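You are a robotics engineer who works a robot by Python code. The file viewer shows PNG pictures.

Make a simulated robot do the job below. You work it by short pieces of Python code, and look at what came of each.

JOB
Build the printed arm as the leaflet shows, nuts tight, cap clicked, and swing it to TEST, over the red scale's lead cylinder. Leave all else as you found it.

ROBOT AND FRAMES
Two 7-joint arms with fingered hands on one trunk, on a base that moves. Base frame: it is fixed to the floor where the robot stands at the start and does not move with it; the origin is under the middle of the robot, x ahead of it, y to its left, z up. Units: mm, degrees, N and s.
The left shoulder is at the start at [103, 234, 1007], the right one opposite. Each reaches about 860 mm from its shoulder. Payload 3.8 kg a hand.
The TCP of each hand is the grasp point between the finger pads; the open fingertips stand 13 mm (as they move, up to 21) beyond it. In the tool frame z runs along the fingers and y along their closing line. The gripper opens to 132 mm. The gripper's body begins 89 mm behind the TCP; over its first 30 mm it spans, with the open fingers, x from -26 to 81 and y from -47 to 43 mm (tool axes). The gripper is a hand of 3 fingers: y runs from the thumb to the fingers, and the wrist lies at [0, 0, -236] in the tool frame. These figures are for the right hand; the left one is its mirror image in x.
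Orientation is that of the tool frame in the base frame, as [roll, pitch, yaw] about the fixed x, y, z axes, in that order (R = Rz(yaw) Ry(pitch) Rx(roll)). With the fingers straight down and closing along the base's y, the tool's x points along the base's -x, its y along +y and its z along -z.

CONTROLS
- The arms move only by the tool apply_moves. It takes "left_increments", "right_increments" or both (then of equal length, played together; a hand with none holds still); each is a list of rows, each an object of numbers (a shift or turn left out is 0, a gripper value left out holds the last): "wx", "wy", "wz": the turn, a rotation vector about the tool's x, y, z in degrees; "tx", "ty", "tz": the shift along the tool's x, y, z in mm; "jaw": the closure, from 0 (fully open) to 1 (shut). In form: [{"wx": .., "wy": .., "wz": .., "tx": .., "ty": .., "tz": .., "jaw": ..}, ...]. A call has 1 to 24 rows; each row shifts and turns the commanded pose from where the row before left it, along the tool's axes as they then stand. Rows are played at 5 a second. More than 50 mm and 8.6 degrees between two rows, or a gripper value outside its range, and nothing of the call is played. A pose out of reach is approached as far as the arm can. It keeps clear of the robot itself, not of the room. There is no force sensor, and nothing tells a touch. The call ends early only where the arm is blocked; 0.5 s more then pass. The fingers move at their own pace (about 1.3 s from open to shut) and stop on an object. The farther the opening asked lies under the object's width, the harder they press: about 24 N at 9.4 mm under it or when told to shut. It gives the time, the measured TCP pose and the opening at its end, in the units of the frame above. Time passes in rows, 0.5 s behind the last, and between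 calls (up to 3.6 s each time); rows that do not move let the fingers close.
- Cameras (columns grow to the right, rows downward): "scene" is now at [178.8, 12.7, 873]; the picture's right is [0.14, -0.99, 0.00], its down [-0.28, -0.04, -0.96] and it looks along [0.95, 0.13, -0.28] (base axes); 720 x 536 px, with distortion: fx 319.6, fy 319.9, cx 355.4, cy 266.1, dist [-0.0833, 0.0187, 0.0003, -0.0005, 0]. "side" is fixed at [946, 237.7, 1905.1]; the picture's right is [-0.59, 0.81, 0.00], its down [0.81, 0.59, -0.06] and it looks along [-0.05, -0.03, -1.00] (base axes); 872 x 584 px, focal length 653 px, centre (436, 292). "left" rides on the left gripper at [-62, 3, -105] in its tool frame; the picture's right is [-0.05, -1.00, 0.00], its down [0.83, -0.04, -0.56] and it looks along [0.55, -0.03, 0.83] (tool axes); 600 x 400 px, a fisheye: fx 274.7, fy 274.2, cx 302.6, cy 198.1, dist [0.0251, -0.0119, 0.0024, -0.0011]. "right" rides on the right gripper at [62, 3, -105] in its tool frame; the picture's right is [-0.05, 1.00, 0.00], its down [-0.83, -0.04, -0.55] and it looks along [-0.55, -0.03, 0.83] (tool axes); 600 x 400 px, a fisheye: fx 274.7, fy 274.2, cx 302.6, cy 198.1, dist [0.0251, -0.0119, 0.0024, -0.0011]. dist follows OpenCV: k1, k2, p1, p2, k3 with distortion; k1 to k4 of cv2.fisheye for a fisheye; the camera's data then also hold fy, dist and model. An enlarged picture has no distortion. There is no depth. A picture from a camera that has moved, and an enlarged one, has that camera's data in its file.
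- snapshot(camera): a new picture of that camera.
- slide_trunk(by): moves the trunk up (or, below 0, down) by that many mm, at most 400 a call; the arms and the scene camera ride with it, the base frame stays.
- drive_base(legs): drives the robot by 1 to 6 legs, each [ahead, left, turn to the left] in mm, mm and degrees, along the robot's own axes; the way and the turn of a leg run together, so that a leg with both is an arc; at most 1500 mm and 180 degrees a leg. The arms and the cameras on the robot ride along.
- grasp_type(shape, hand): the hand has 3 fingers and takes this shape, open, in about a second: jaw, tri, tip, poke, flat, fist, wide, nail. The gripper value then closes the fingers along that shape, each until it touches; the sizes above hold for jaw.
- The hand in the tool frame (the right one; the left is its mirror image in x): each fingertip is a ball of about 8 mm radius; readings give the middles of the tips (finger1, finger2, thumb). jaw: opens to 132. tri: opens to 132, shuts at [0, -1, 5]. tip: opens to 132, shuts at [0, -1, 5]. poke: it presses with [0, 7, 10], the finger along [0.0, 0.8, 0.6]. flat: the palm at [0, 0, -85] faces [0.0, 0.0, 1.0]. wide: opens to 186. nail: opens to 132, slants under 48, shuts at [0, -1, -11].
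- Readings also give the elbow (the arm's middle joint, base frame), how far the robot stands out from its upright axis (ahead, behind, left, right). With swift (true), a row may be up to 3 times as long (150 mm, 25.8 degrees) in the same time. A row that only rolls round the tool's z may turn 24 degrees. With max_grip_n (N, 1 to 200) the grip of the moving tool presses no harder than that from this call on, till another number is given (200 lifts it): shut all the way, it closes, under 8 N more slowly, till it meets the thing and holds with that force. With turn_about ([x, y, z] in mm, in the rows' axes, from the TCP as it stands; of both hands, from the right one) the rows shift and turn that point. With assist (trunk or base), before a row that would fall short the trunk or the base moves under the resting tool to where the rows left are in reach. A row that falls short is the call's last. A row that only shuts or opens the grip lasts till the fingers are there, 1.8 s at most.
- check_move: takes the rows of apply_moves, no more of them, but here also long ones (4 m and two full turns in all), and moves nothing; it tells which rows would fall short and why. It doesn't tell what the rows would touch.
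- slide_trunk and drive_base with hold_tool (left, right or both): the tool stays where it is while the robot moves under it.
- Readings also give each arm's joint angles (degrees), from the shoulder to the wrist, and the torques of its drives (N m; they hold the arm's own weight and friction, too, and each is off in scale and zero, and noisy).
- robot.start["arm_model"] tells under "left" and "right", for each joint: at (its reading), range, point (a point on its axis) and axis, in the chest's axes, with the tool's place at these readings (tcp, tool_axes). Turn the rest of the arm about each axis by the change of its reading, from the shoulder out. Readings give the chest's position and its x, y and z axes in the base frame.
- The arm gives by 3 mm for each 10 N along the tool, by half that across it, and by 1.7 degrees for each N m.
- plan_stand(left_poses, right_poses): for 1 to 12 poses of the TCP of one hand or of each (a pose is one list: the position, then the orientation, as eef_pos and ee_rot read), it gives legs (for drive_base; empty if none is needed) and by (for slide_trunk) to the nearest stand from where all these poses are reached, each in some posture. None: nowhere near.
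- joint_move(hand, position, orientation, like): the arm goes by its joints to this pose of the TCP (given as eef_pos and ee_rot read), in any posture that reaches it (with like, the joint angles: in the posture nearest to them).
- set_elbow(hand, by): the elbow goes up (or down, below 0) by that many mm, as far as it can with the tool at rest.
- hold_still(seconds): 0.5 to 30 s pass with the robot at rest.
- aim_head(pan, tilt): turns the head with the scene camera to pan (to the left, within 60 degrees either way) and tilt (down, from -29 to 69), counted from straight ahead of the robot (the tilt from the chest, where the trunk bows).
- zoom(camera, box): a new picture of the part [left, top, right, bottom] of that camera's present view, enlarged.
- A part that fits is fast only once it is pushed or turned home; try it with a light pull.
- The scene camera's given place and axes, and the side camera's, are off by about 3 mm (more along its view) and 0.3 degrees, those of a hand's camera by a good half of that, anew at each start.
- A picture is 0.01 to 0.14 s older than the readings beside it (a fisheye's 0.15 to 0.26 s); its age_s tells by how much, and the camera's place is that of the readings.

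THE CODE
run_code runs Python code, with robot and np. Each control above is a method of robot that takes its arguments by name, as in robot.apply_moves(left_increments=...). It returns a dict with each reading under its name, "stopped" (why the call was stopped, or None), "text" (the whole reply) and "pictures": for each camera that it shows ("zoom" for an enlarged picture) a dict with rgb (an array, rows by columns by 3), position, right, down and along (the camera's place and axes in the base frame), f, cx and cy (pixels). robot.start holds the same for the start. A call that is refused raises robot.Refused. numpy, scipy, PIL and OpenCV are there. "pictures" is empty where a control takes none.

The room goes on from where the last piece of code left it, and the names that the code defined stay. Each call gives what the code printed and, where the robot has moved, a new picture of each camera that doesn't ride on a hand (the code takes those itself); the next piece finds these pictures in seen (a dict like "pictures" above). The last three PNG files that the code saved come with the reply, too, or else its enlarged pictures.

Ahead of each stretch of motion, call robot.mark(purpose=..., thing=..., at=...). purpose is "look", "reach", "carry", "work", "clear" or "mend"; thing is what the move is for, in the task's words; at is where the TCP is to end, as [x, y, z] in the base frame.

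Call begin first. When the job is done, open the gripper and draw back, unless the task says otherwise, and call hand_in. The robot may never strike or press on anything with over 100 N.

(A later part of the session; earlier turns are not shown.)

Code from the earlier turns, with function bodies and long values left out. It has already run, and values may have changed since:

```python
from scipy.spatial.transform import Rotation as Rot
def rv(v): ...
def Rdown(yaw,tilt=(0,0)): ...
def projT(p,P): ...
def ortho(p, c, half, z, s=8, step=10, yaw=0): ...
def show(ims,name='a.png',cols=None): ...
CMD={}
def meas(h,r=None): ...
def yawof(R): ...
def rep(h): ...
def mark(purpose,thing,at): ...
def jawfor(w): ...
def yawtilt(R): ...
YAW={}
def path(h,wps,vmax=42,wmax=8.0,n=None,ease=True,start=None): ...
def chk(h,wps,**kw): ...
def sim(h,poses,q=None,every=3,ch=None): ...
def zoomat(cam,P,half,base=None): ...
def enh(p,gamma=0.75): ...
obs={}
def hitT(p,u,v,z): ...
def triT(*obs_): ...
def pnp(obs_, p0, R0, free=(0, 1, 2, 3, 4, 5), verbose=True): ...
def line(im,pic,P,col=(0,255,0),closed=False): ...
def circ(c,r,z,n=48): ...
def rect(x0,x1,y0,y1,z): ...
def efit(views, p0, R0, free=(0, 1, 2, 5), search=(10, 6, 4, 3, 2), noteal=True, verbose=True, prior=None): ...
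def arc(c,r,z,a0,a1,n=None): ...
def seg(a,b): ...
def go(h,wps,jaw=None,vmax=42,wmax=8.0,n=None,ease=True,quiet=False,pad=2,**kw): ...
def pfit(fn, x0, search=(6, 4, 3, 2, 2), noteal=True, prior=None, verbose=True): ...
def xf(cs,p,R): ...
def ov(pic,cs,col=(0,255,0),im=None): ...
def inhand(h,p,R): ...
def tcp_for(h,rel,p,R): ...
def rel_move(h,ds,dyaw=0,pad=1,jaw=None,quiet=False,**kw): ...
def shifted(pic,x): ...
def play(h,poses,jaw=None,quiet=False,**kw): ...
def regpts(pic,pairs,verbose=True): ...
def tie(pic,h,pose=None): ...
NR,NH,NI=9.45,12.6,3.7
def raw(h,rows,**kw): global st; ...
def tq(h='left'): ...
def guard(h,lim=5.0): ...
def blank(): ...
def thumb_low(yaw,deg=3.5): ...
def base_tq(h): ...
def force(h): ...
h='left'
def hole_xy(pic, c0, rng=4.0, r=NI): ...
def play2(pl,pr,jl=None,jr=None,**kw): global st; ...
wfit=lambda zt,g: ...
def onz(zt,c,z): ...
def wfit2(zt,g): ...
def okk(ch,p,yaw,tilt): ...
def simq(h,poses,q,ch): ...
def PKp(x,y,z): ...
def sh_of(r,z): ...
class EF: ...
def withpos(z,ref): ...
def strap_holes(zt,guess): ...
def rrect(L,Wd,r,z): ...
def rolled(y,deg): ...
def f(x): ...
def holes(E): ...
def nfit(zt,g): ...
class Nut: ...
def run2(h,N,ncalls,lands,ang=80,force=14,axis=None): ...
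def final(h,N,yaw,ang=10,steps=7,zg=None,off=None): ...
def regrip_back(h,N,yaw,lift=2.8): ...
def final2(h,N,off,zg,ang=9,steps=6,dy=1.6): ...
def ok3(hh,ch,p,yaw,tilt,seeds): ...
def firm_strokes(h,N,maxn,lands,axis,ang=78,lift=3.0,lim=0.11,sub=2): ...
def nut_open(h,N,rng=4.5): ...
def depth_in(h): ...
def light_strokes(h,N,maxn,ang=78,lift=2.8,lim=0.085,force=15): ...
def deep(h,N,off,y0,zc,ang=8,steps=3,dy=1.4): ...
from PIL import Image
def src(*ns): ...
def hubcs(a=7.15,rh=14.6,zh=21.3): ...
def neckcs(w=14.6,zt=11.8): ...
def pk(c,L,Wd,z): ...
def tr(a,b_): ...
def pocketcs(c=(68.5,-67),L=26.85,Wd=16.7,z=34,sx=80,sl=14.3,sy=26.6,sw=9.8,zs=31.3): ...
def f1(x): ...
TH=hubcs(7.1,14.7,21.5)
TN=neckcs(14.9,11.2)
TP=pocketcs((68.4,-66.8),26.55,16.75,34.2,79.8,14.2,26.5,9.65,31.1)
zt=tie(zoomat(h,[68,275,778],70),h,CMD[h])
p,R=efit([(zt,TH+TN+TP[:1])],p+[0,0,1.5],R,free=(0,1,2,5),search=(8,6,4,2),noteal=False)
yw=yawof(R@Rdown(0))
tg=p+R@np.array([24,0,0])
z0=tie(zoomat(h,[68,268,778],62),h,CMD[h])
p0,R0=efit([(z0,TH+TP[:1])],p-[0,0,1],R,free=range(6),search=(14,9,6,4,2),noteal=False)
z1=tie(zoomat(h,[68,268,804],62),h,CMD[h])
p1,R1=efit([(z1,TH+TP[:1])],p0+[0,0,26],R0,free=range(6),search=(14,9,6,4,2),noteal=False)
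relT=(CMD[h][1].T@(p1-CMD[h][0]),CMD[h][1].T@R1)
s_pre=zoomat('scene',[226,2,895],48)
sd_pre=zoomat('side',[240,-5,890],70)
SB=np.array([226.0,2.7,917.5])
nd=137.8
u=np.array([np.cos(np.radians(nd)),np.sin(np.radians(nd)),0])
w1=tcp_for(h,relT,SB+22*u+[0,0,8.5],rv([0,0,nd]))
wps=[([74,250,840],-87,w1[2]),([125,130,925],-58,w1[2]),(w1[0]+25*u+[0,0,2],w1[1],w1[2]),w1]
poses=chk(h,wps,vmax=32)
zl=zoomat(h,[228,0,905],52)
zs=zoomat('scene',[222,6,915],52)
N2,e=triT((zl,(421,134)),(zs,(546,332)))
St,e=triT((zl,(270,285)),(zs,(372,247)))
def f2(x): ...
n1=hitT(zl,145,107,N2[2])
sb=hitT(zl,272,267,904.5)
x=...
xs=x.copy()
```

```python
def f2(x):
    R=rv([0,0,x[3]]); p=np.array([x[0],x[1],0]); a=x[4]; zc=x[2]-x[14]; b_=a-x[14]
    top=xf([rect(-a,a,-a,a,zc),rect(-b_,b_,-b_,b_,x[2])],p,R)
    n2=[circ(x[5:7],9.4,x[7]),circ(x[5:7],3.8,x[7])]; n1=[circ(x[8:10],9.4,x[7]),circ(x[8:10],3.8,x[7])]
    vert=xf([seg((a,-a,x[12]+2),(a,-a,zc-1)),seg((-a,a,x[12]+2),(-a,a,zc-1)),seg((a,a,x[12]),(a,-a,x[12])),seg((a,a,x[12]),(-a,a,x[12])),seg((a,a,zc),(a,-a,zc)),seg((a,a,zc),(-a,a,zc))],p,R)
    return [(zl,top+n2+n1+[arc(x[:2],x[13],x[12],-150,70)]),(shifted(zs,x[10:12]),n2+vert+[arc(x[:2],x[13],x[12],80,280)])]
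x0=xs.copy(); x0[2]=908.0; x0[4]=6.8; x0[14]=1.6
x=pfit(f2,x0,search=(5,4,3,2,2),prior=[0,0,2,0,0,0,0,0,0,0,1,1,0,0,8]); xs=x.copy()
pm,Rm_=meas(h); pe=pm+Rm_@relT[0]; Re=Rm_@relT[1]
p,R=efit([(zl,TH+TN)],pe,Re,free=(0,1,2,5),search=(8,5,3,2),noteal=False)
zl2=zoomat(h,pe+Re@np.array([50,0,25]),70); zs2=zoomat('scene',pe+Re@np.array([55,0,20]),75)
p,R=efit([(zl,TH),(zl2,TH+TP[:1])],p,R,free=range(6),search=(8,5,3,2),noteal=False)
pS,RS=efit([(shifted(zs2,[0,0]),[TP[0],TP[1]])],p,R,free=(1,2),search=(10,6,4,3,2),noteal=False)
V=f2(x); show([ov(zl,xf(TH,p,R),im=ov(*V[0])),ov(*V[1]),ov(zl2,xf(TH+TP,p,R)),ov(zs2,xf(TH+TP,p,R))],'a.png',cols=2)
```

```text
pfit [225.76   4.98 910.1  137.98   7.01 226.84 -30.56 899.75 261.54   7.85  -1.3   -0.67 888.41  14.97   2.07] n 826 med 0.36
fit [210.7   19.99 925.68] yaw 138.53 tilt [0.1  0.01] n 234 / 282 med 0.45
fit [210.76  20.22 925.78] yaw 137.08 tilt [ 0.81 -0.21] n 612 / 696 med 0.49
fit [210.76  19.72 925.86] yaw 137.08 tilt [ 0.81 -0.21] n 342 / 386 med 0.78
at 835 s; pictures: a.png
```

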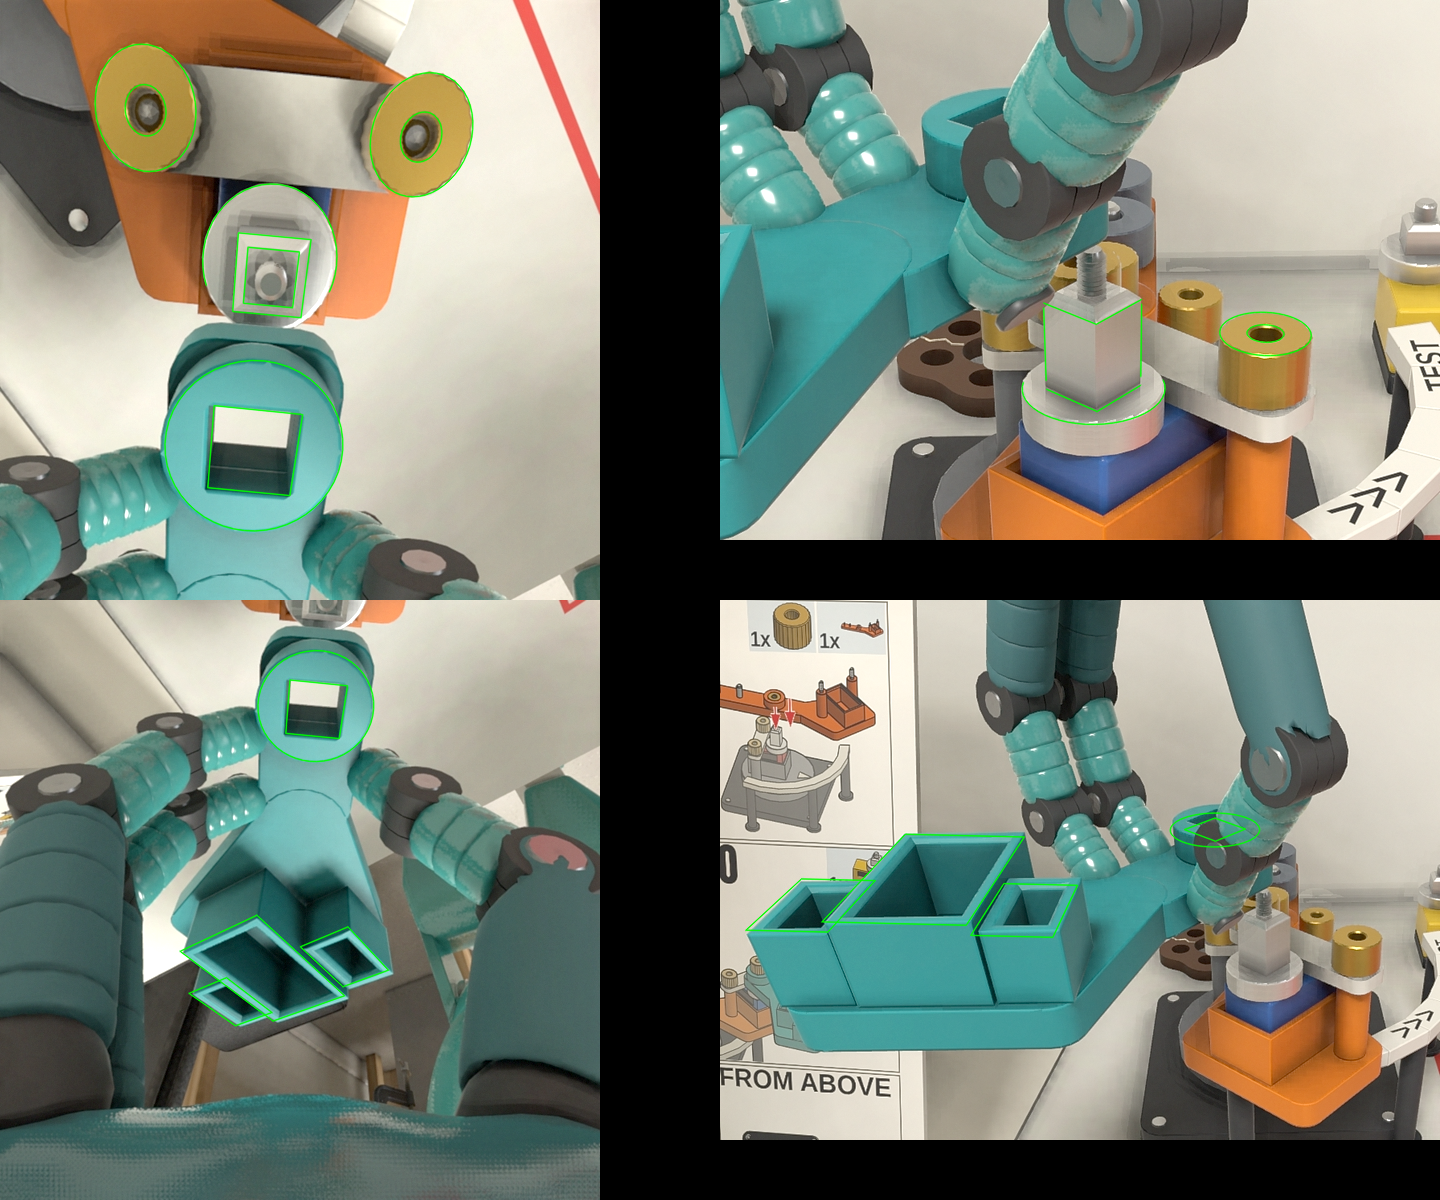

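```python
pc=TP
ob=[(zs2,pc[0][0],(185,233)),(zs2,pc[0][3],(303,232)),(zs2,pc[0][2],(253,322)),(zs2,pc[0][1],(109,322)),(zs2,pc[2][1],(28,332)),(zs2,pc[1][2],(338,335)),(zs2,pc[1][3],(360,279)),
    (zl,TH[0][0],(209,404)),(zl,TH[0][3],(302,412)),(zl,TH[0][2],(292,498)),(zl,TH[0][1],(206,490))]
p,R=pnp(ob,p,R)
p,R=efit([(zl,TH),(zl2,TH+TP[:1]),(zs2,[TP[0],TP[1],TP[2][:3]])],p,R,free=range(6),search=(4,3,2,2),noteal=False)
p_,R_=efit([(zl,TH),(zl2,TH+TP[:1])],p,R,free=range(6),search=(4,3,2,2),noteal=False)
show([ov(zl,xf(TH,p,R)),ov(zl2,xf(TH+TP,p,R)),ov(zs2,xf(TH+TP,p,R))],'a.png')
```

```text
pnp [211.75  19.61 928.23] rot [ -1.05  -0.44 137.97] res [ 0.8 -1.2  2.5  0.3 -1.2  0.8 -2.2  0.2  2.4 -0.1  0.7 -1.9  0.9  1.1  1.6  2.  -0.5  1.8 -2.3 -1.7 -0.3 -0.7]
fit [211.94  19.5  928.52] yaw 137.58 tilt [-0.29 -0.97] n 1048 / 1151 med 0.46
fit [212.    19.46 928.67] yaw 137.51 tilt [-0.3  -0.99] n 645 / 696 med 0.29
at 835 s; pictures: none, as the robot has not moved
```

```python
SBf=np.array([xs[0],xs[1],xs[12]]); SByaw=xs[3]
FN=[circ(xs[5:7]-SBf[:2],9.4,xs[7]-SBf[2]),circ(xs[5:7]-SBf[:2],3.8,xs[7]-SBf[2]),circ(xs[8:10]-SBf[:2],9.4,xs[7]-SBf[2]),circ(xs[8:10]-SBf[:2],3.8,xs[7]-SBf[2])]
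class TS: pass
ts=TS(); ts.h=h; ts.p=p.copy(); ts.R=R.copy(); ts.cmd=CMD[h]; ts.rel=inhand(h,p_,R_)
def nutpts(pic,guess):
    return np.array([hole_xy(pic,g,4.5)[0] for g in guess])
def teal_state(view=True):
    pm,Rm_=meas(h); pe=pm+Rm_@ts.rel[0]; Re=Rm_@ts.rel[1]
    a=zoomat(h,[232,-3,pe[2]],50); b_=zoomat(h,pe+Re@np.array([50,0,25]),70); c=zoomat('scene',[185,40,(pe[2]+915)/2],72)
    p,R=efit([(a,TH),(b_,TH+TP[:1])],pe,Re,free=range(6),search=(8,5,3,2,2),noteal=False); ts.rel=inhand(h,p,R)
    g=[np.r_[xs[5:7],xs[7]],np.r_[xs[8:10],xs[7]]]; n=nutpts(a,g); d=(n-np.array(g)).mean(0)
    pf,Rf=efit([(a,FN)],SBf+d,np.eye(3),free=(0,1,5),search=(5,3,2,2))
    rel=Rf.T@(p-pf); Rr=Rf.T@R
    pf2,_=efit([(c,FN[:2])],SBf,np.eye(3),free=(1,2),search=(7,5,3,2),verbose=False)
    p2,_=efit([(c,[TP[0],TP[1],TP[2][:3]])],pf2+rel,Rr,free=(1,2),search=(9,6,4,3,2),noteal=False,verbose=False)
    print('REL hand',rel.round(2),'yaw err %.2f'%(yawof(Rr@Rdown(0))-SByaw),'tilt',yawtilt(Rr@Rdown(0))[1].round(2),'scene',(p2-pf2).round(2))
    ts.p=SBf+np.r_[rel[:2],0.5*(rel[2]+(p2-pf2)[2])]; ts.R=Rr
    show([ov(a,xf(TH,p,R)+xf(FN,pf,Rf)),ov(c,xf(TP,p2,Rr)+xf(FN[:2],pf2,np.eye(3)))],'a.png'); ts.pics=(a,b_,c)
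def carry_to(s,wps,Rt,pad=2,gain=1.0):
    # move so that the held part's origin passes wps, ending with rotation Rt
    pc,Rc=CMD[s.h]; Dv=Rot.from_matrix(Rt@s.R.T).as_rotvec()*gain; ps=[]
    for i,w in enumerate(wps):
        D=Rot.from_rotvec(Dv*min(1,(i+1)/max(1,len(wps)*0.5))).as_matrix(); ps.append((np.array(w,float)+D@(pc-s.p),D@Rc))
    play(s.h,ps+[ps[-1]]*pad,quiet=True); YAW[s.h]+=np.degrees(Dv[2])
Rt=rv([0,0,SByaw]); d=SBf-ts.p; d[2]=0
carry_to(ts,[ts.p+0.35*d,ts.p+0.8*d+[0,0,-.5],ts.p+d+[0,0,-2],np.r_[SBf[:2],923],np.r_[SBf[:2],917],np.r_[SBf[:2],913]],Rt,pad=3)
base_tq(h); teal_state()
```

```text
fit [223.97   2.55 909.88] yaw 137.33 tilt [0.19 0.21] n 632 / 696 med 0.34
fit [225.66   3.29 888.41] yaw -0.61 tilt [0. 0.] n 253 / 288 med 0.45
REL hand [-1.68 -0.76 21.48] yaw err -0.05 tilt [0.18 0.21] scene [-1.68 -2.35 22.36]
at 837 s; pictures: scene, side, a.png
```

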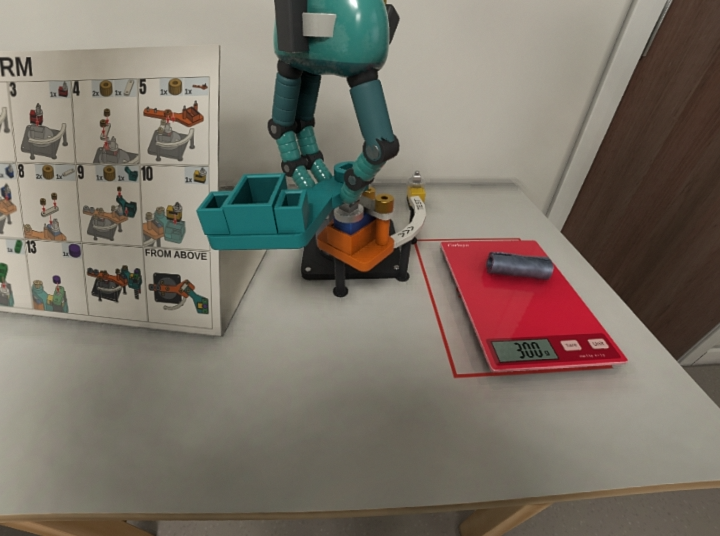

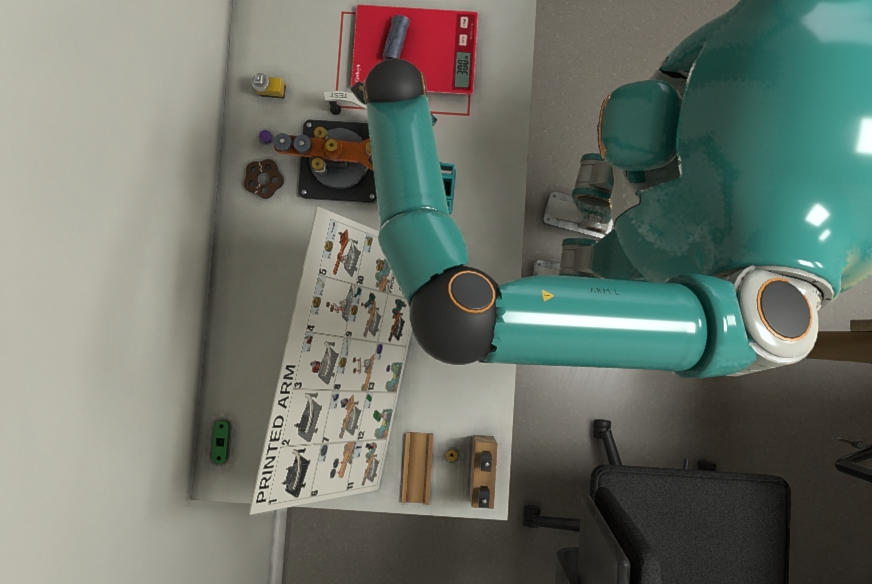

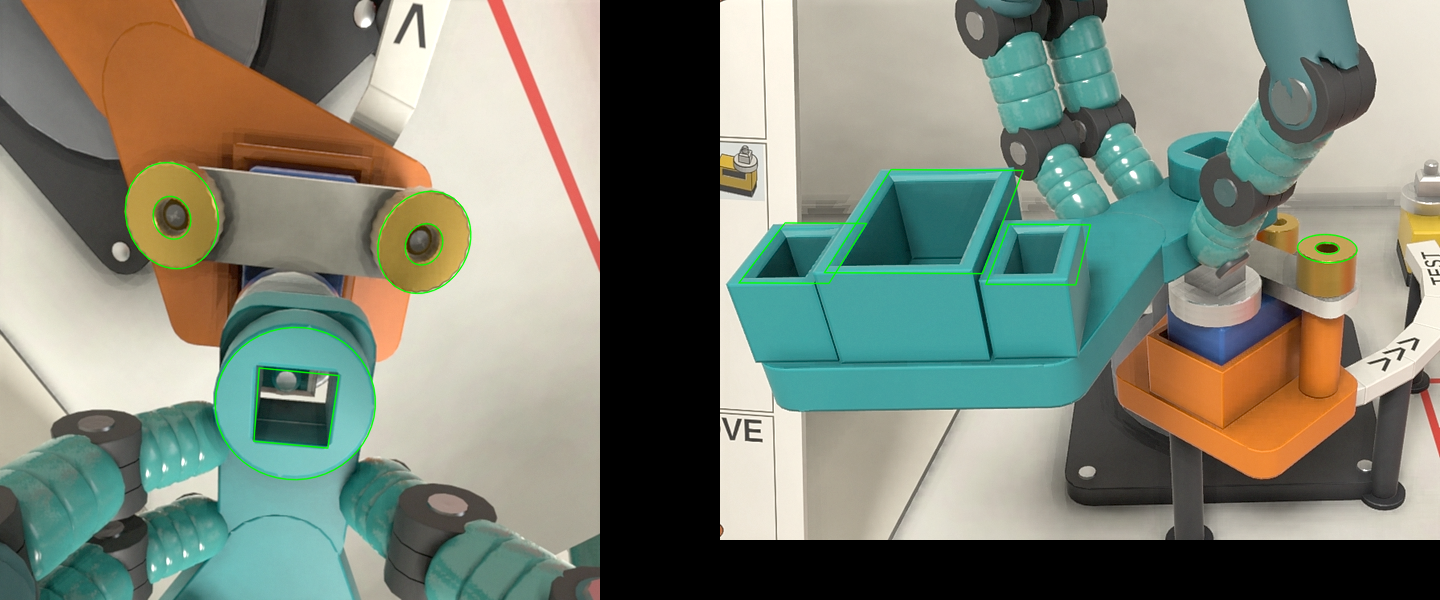

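```python
def teal_state(view=True):
    pm,Rm_=meas(h); pe=pm+Rm_@ts.rel[0]; Re=Rm_@ts.rel[1]
    a=zoomat(h,[232,-3,pe[2]],50); b_=zoomat(h,pe+Re@np.array([50,0,25]),70); c=zoomat('scene',[185,40,(pe[2]+915)/2],72)
    p,R=efit([(a,TH),(b_,TH+TP[:1])],pe,Re,free=range(6),search=(8,5,3,2,2),noteal=False); ts.rel=inhand(h,p,R)
    g=[np.r_[xs[5:7],xs[7]],np.r_[xs[8:10],xs[7]]]; n=nutpts(a,g); d=(n-np.array(g)).mean(0)
    pf,Rf=efit([(a,FN)],SBf+d,np.eye(3),free=(0,1,5),search=(5,3,2,2))
    rel=Rf.T@(p-pf); Rr=Rf.T@R
    n2=hole_xy(c,g[0],4)[0]; c=regpts(c,[(g[0],projT(c,n2)[0])],verbose=False)
    p2,_=efit([(c,[TP[0],TP[1],TP[2][:3]])],SBf+rel,Rr,free=(1,2),search=(6,4,3,2),noteal=False,verbose=False)
    print('REL hand',rel.round(2),'yaw err %.2f'%(yawof(Rr@Rdown(0))-SByaw),'tilt',yawtilt(Rr@Rdown(0))[1].round(2),'scene',(p2-SBf).round(2),'force',force(h).round(1),'err',(pm-CMD[h][0]).round(1))
    ts.p=SBf+np.r_[rel[:2],0.5*(rel[2]+(p2-SBf)[2])]; ts.R=Rr
    show([ov(a,xf(TH,p,R)+xf(FN,pf,Rf)),ov(c,xf(TP,p2,Rr)+xf(FN[:2],SBf,np.eye(3)))],'a.png'); ts.pics=(a,b_,c)
rel_move(h,[(1.2,0.6,0.3),(0.6,0.3,-1.5),(0,0,-2.2),(0,0,-2.2)],pad=2,quiet=True); teal_state()
```

```text
fit [226.21   3.45 904.89] yaw 137.38 tilt [-0.66 -0.32] n 645 / 696 med 0.30
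fit [225.42   3.23 888.41] yaw -0.42 tilt [0. 0.] n 260 / 288 med 0.49
REL hand [ 0.79  0.23 16.48] yaw err -0.19 tilt [-0.66 -0.32] scene [ 0.79 -0.76 16.73] force [ 0.7  0.1 -0.3] err [ 0.9 -0.2 -1.8]
at 838 s; pictures: scene, side, a.png
```

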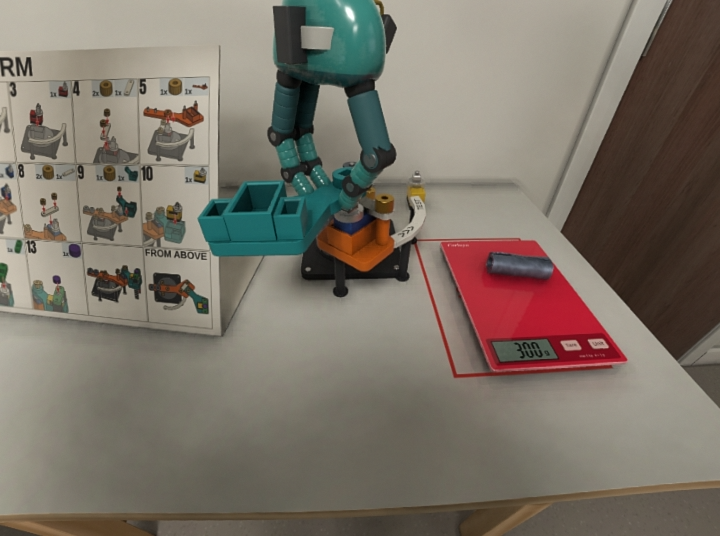

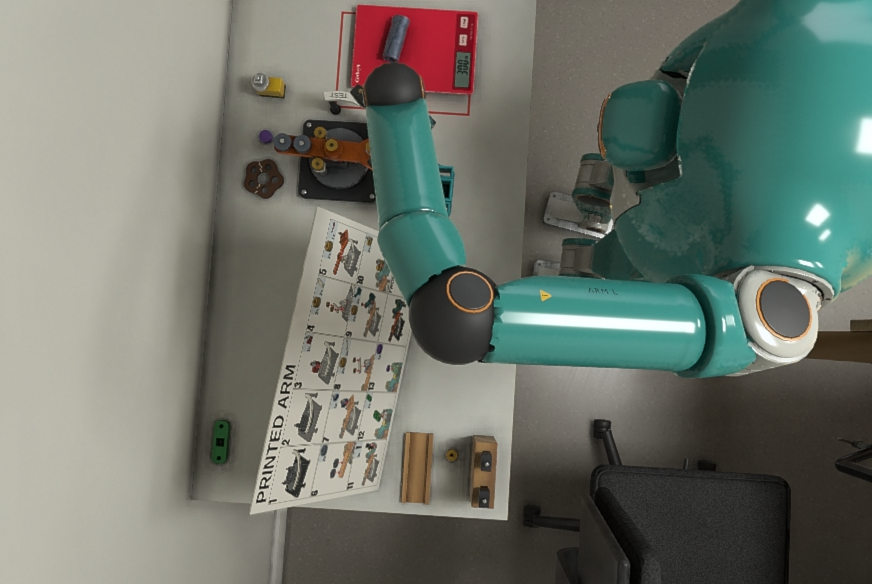

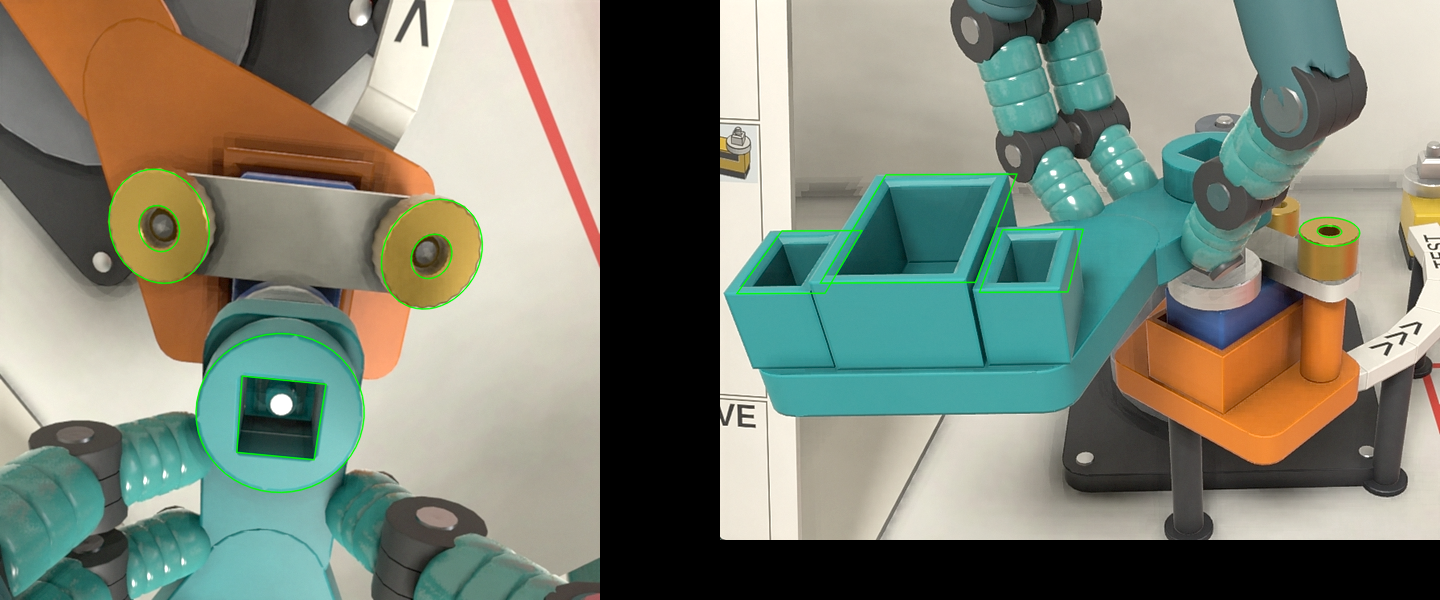

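```python
rel_move(h,[(-0.3,0,-2.5)]+[(0,0,-2.8)]*4+[(0,0,-2.0),(0,0,-1.8)],pad=2,quiet=True); teal_state(); tq(h)
```

```text
fit [226.14   3.05 889.49] yaw 138.36 tilt [-0.87 -0.33] n 690 / 696 med 0.25
fit [226.15   2.91 888.41] yaw -0.57 tilt [0. 0.] n 251 / 288 med 0.66
REL hand [-0.01  0.13  1.09] yaw err 0.94 tilt [-0.86 -0.34] scene [-0.01  0.33  0.9 ] force [-1.9  0.5 -2.5] err [ 1.2 -0.9  0.2]
  torques [10.27, 2.9, 5.69, -0.38, 0.21, 0.23, 0.08] lag -0.1 err [ 1.2 -0.9  0.2] [[-11.9, 17.5, 4.8], [12.4, 18.6, 5.2], [-0.2, -22.5, 3.2]]
at 840 s; pictures: scene, side, a.png
```

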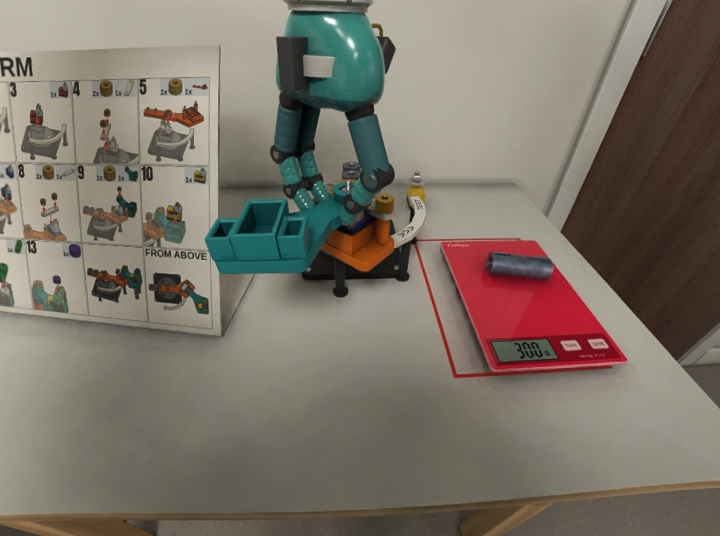

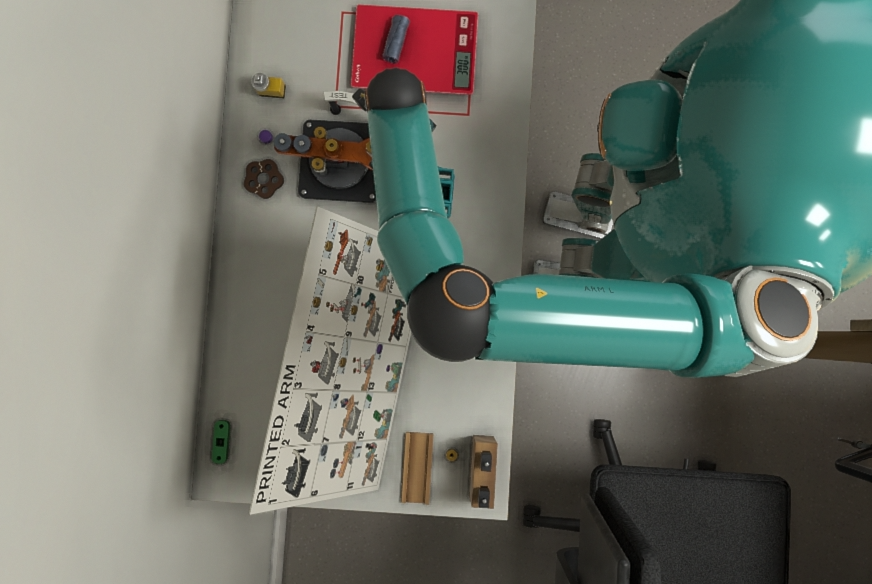

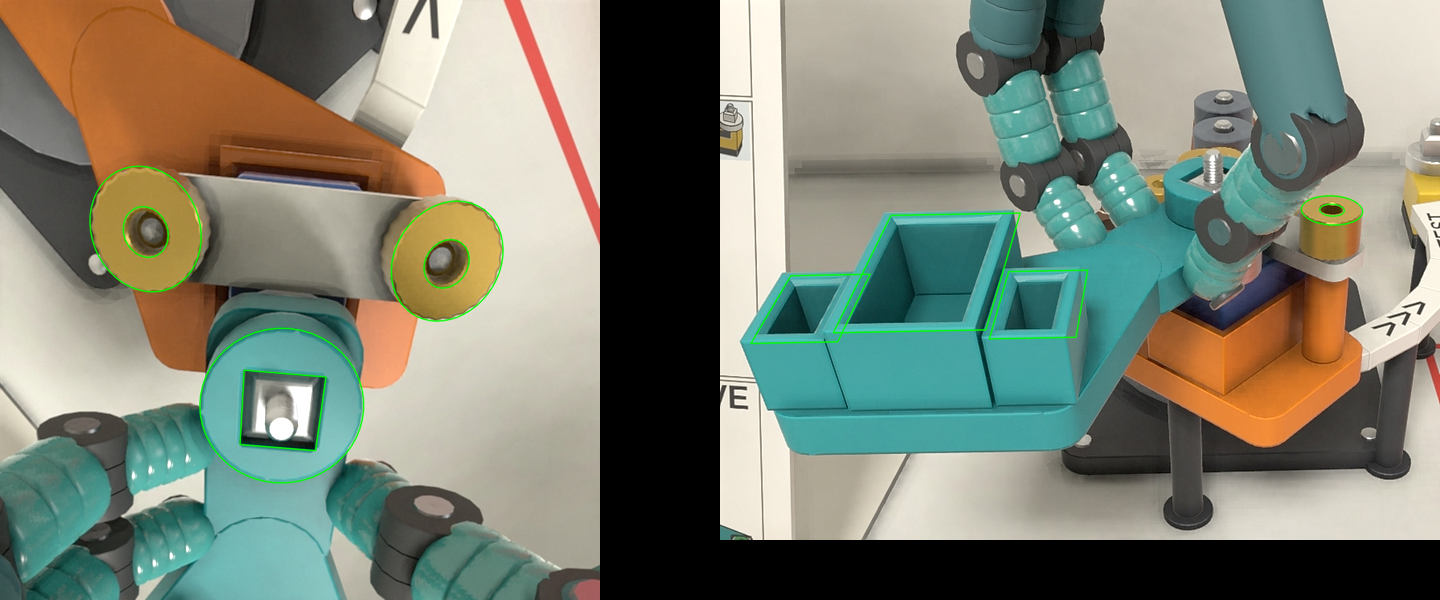

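```python
mark('work','teal forearm',CMD[h][0]+[0,0,-2.4])
rel_move(h,[(0.3,0,-1.2),(0.2,0,-1.2)],pad=2,quiet=True); teal_state(); tq(h)
```

```text
fit [226.81   4.2  888.9 ] yaw 138.04 tilt [-1.01 -0.56] n 685 / 696 med 0.23
fit [226.75   4.15 888.41] yaw -0.65 tilt [0. 0.] n 237 / 288 med 0.65
REL hand [0.07 0.04 0.49] yaw err 0.70 tilt [-1.   -0.57] scene [0.07 0.18 1.13] force [ 1.3 -0.7 -7.1] err [ 1.2 -1.   2.2]
  torques [9.2, 2.45, 4.61, -1.71, -0.21, -0.21, 0.08] lag -0.1 err [ 1.2 -1.   2.2] [[-11.9, 17.5, 4.8], [12.4, 18.6, 5.2], [-0.2, -22.5, 3.2]]
at 841 s; pictures: scene, side, a.png
```

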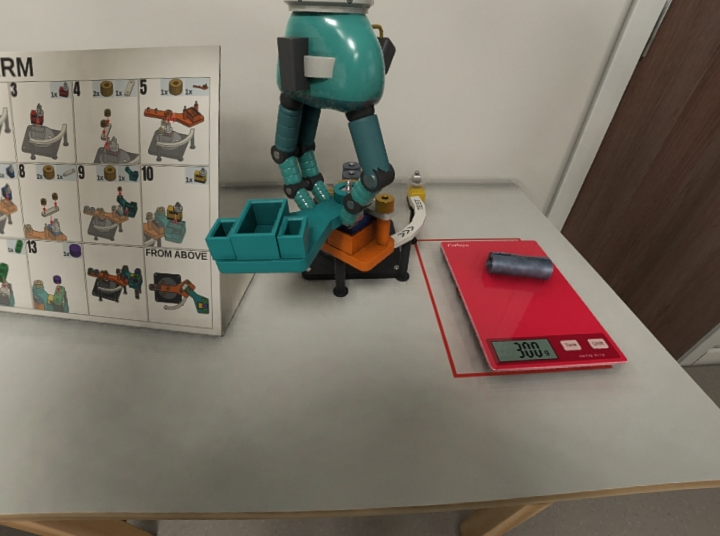

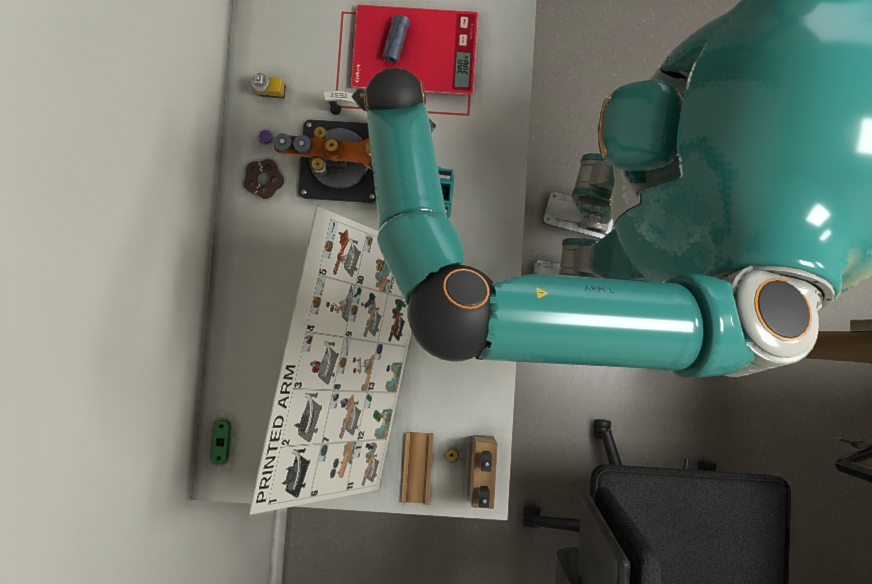

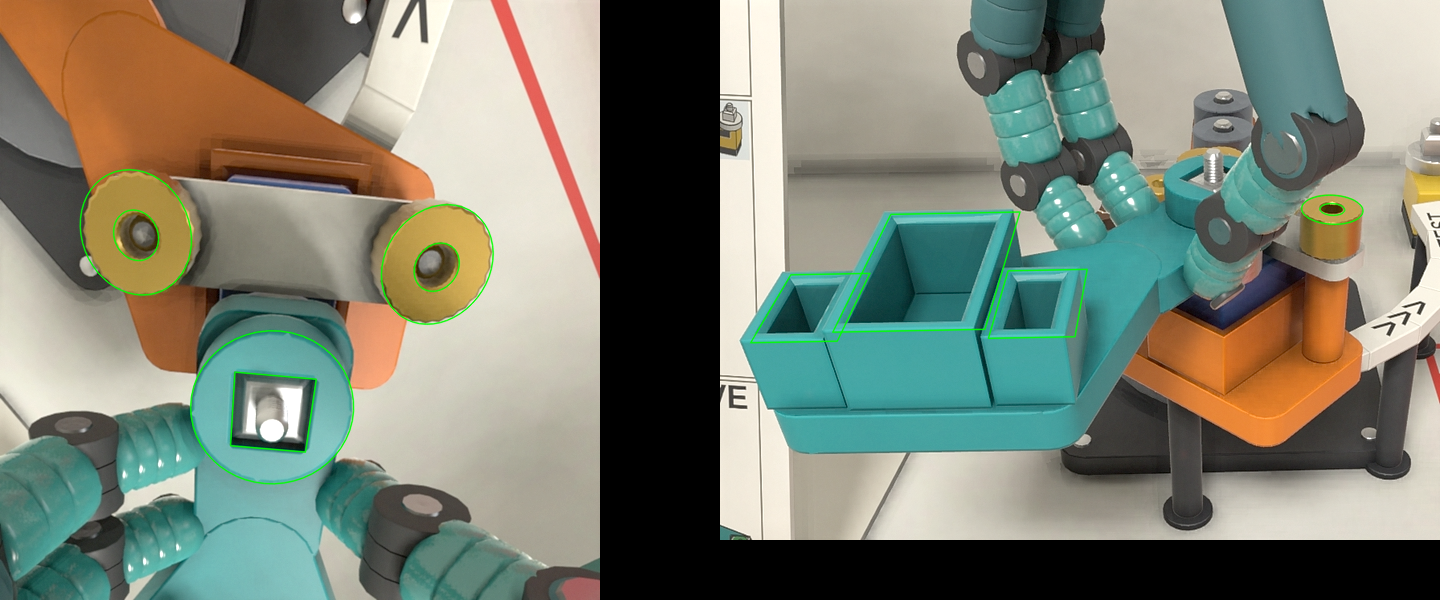

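```python
D0=np.array([102.8,496,773.6])
wps=[(CMD[h][0]+[0,0,20],YAW[h],(0,0)),([200,30,950],-38,(0,0)),([150,130,950],-25,(0,0)),([125,270,915],-10,(0,0)),([118,430,880],0,(0,0)),([106,492,825],0,thumb_low(0,2))]
poses,y=path(h,wps); print(len(poses)); q=sim(h,poses,every=2)
q=sim(h,path(h,[(D0+[0,0,2],0,thumb_low(0,2))],start=poses[-1])[0],q=q)
chk(h,wps)
a=zoomat('side',[90,510,790],75); show([ortho(a,[90,510],70,773.6,s=6,step=20),ortho(a,[90,510],70,878,s=6,step=20)],'a.png')
Image.fromarray(enh(obs['Lblue']['fing'])).resize((900,900)).save('b.png')
```

```text
15
0 [208.  22. 921.] [ 109.   40. -104.   95.  -74.   64.  -53.] 0.0 elb [ 122.  279. 1283.] clr 202.0
2 [175.  71. 950.] [ 113.   51. -106.  109.  -74.   63.  -41.] 0.0 elb [ 103.  332. 1314.] clr 222.0
4 [146. 146. 949.] [ 114.   64. -110.  122.  -79.   61.  -33.] 0.0 elb [  71.  400. 1323.] clr 234.0
6 [130. 222. 929.] [ 112.   77. -116.  128.  -85.   60.  -30.] 0.0 elb [  31.  462. 1313.] clr 242.0
8 [123. 299. 909.] [ 109.   90. -121.  129.  -89.   59.  -35.] 0.0 elb [ -20.  512. 1299.] clr 247.0
10 [121. 378. 895.] [ 107.  101. -124.  124.  -89.   58.  -45.] 0.0 elb [ -73.  543. 1288.] clr 252.0
12 [115. 452. 866.] [ 102.  106. -127.  117.  -88.   54.  -57.] 0.0 elb [-102.  556. 1279.] clr 257.0
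14 [106. 492. 825.] [  97.  104. -131.  112.  -90.   46.  -61.] 0.0 elb [ -93.  555. 1272.] clr 261.0
0 [104. 494. 800.] [  93.  100. -132.  110.  -90.   40.  -59.] 0.0 elb [ -76.  550. 1266.] clr 260.0
1 [103. 496. 776.] [  90.   97. -133.  107.  -91.   35.  -58.] 0.0 elb [ -59.  545. 1257.] clr 262.0
15 every row is in reach
left fingertips at the last pose, as now bent (base frame): [[1122.0, 377.0, 820.0], [1109.0, 397.0, 820.0], [1081.0, 365.0, 821.0]]
at 841 s; pictures: scene, side, a.png, b.png
```

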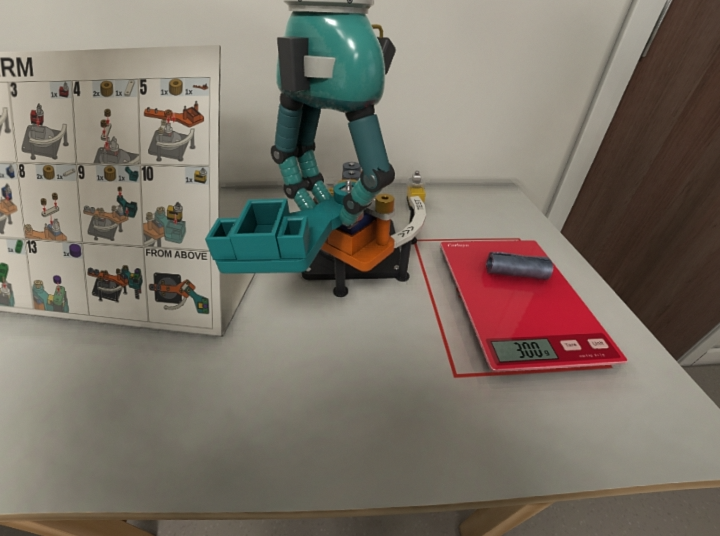

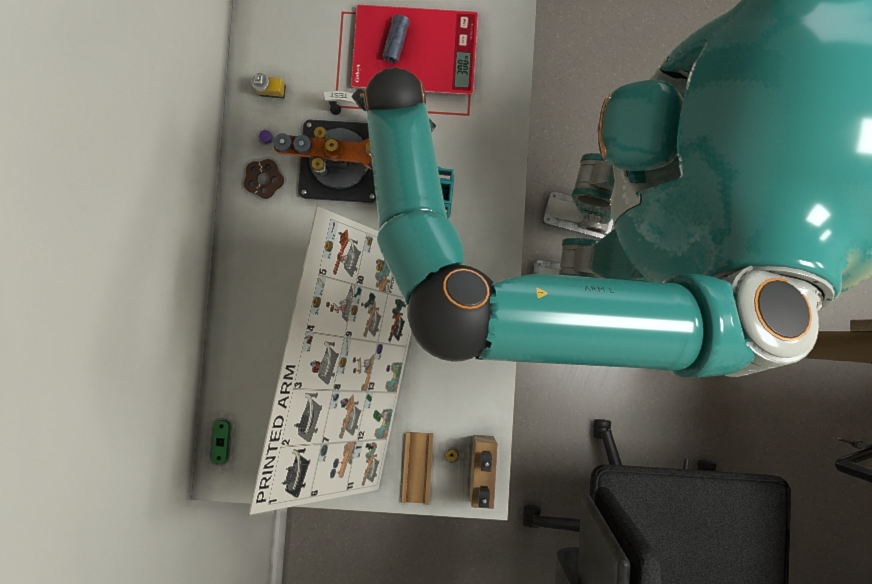

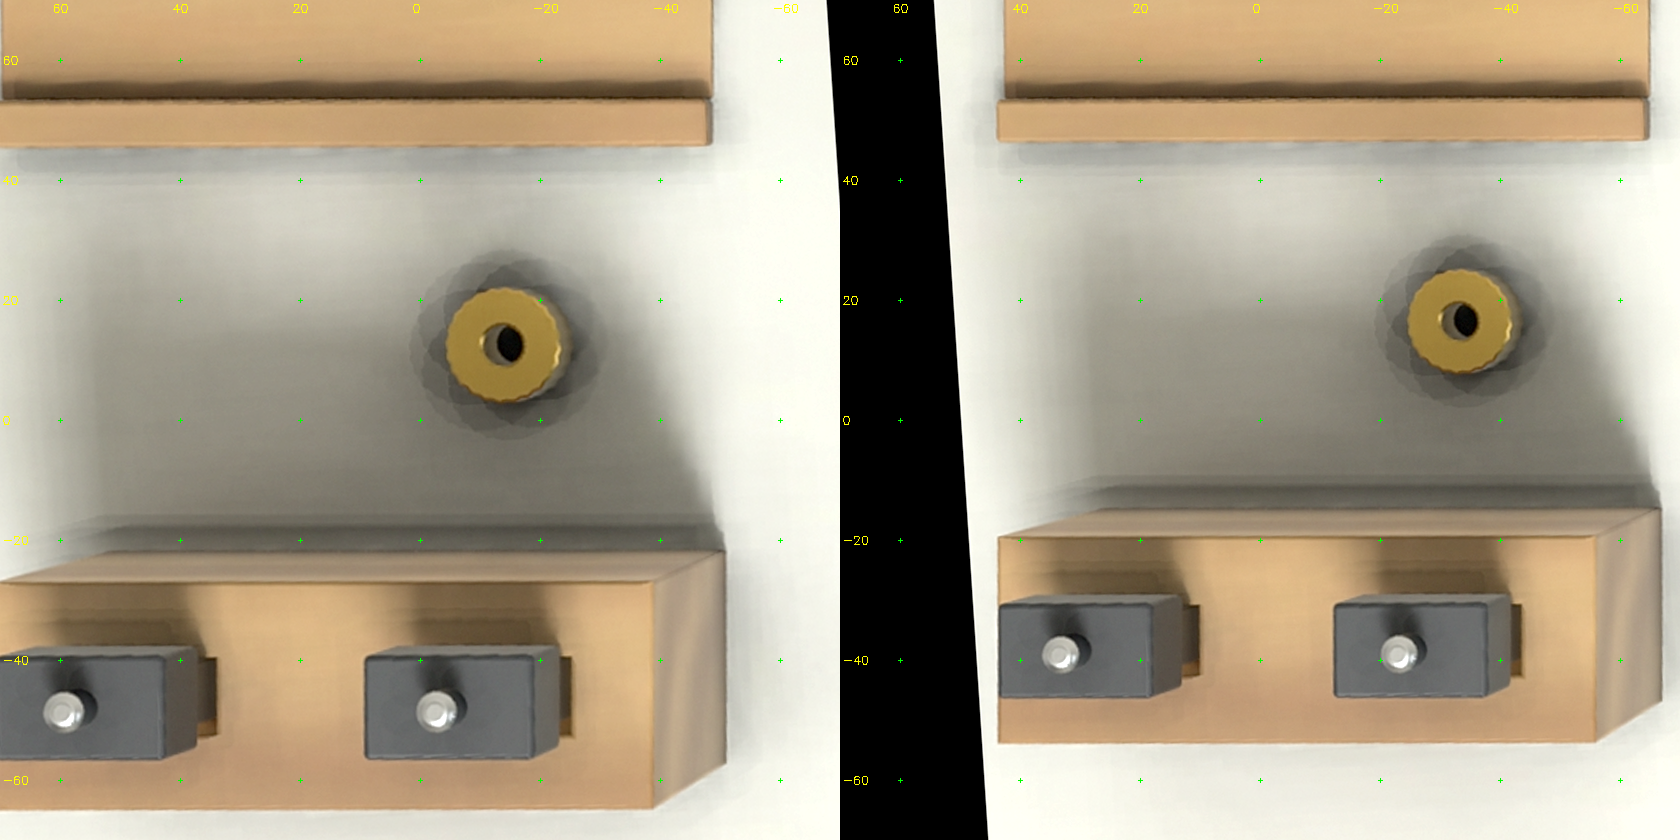

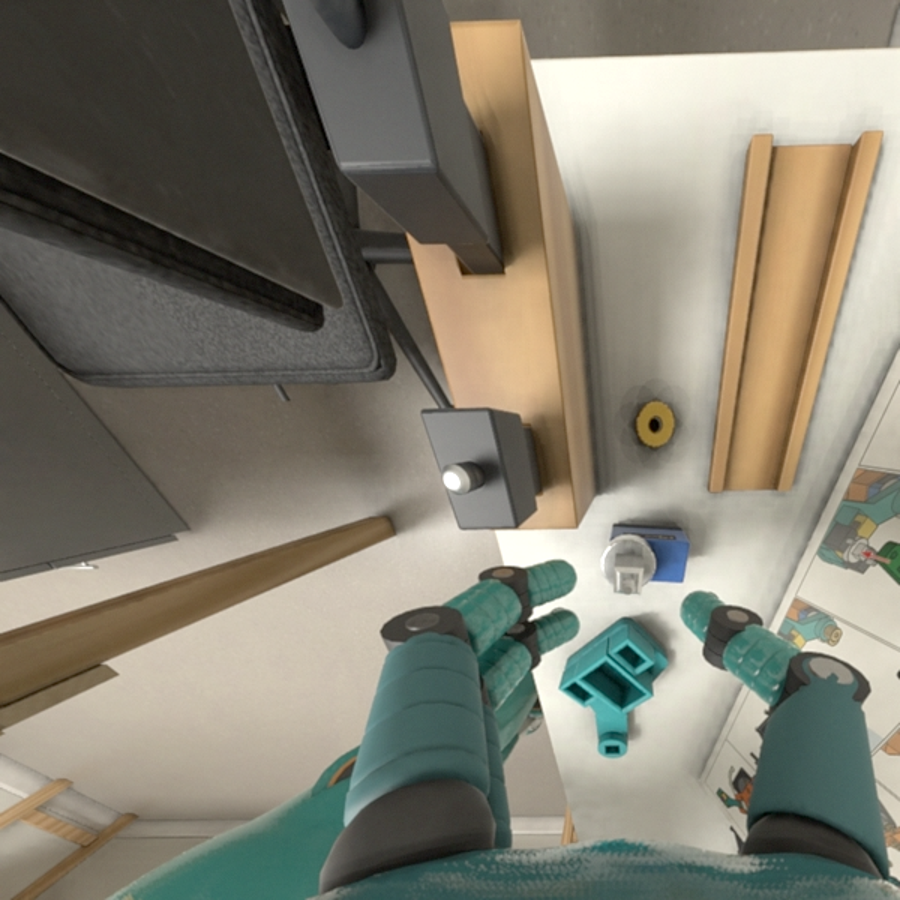

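```python
pm,Rm_=meas(h); a=zoomat('scene',pm+[0,0,120],85)
im=enh(a)
for zz in (-89,-105,-119,-135,-150):
    line(im,a,np.array([pm+Rm_@np.array(v) for v in [(26,-10,zz),(55,-10,zz),(55,10,zz),(26,10,zz)]]),(0,255,0) if zz!=-119 else (255,0,0))
show([im],'a.png'); blank() if 0 else None
```

```text
at 841 s; pictures: a.png
```

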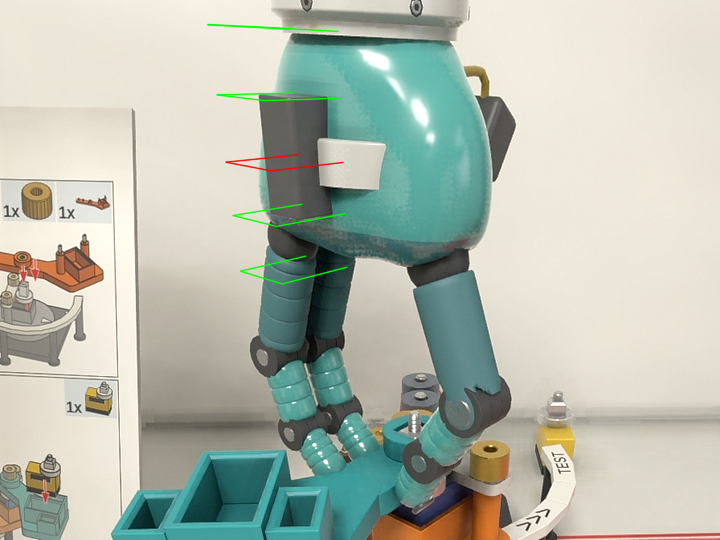

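```python
mark('clear','teal forearm',CMD[h][0]+[0,0,25])
raw(h,[dict(jaw=jawfor(42),tz=-1.5),dict(tz=-3.0)],max_grip_n=200); guard(h,5)
mark('reach','nut for the teal forearm',D0+[0,0,2])
tl=(2.0,2.5)
wps=[(CMD[h][0]+[0,0,20],YAW[h],(0,0)),([200,30,952],-38,(0,0)),([152,130,952],-25,(0,0)),([127,270,915],-10,(0,1)),([120,430,880],0,(1,2.5)),([106,492,825],0,tl)]
go(h,wps,jaw=[None]*5+[jawfor(36),jawfor(30)],pad=2)
a=zoomat(h,D0,40); c,rr=hole_xy(a,D0,5); print(c,rr)
fingpic=zoomat(h,[52,512,850],75); obs['fing2']=fingpic
ts1=zoomat('scene',[185,40,905],75); ts2=zoomat('side',[185,40,905],85); obs['teal_on']=(ts1,ts2)
show([ov(a,[circ(c,NR,c[2])]),enh(fingpic)],'a.png'); show([enh(ts1),enh(ts2)],'b.png')
```

```text
left p [109.  490.4 826.5] yaw 0.1 zax [-0.04  0.03 -1.  ] err [ 3.  -1.6  1.5] [-0.2  0.   0.2] w 29.7 t 845.9 stopped None
   q [95.2, 102.6, -127.8, 109.6, -86.1, 48.4, -63.0] elb [ -88.  551. 1271.] tips [[-11.8, 23.2, 5.0], [11.9, 22.8, 5.1], [-0.2, -24.0, 3.6]]
[101.6  497.31 773.6 ] 3.7632846528931863
at 846 s; pictures: scene, side, a.png, b.png
```

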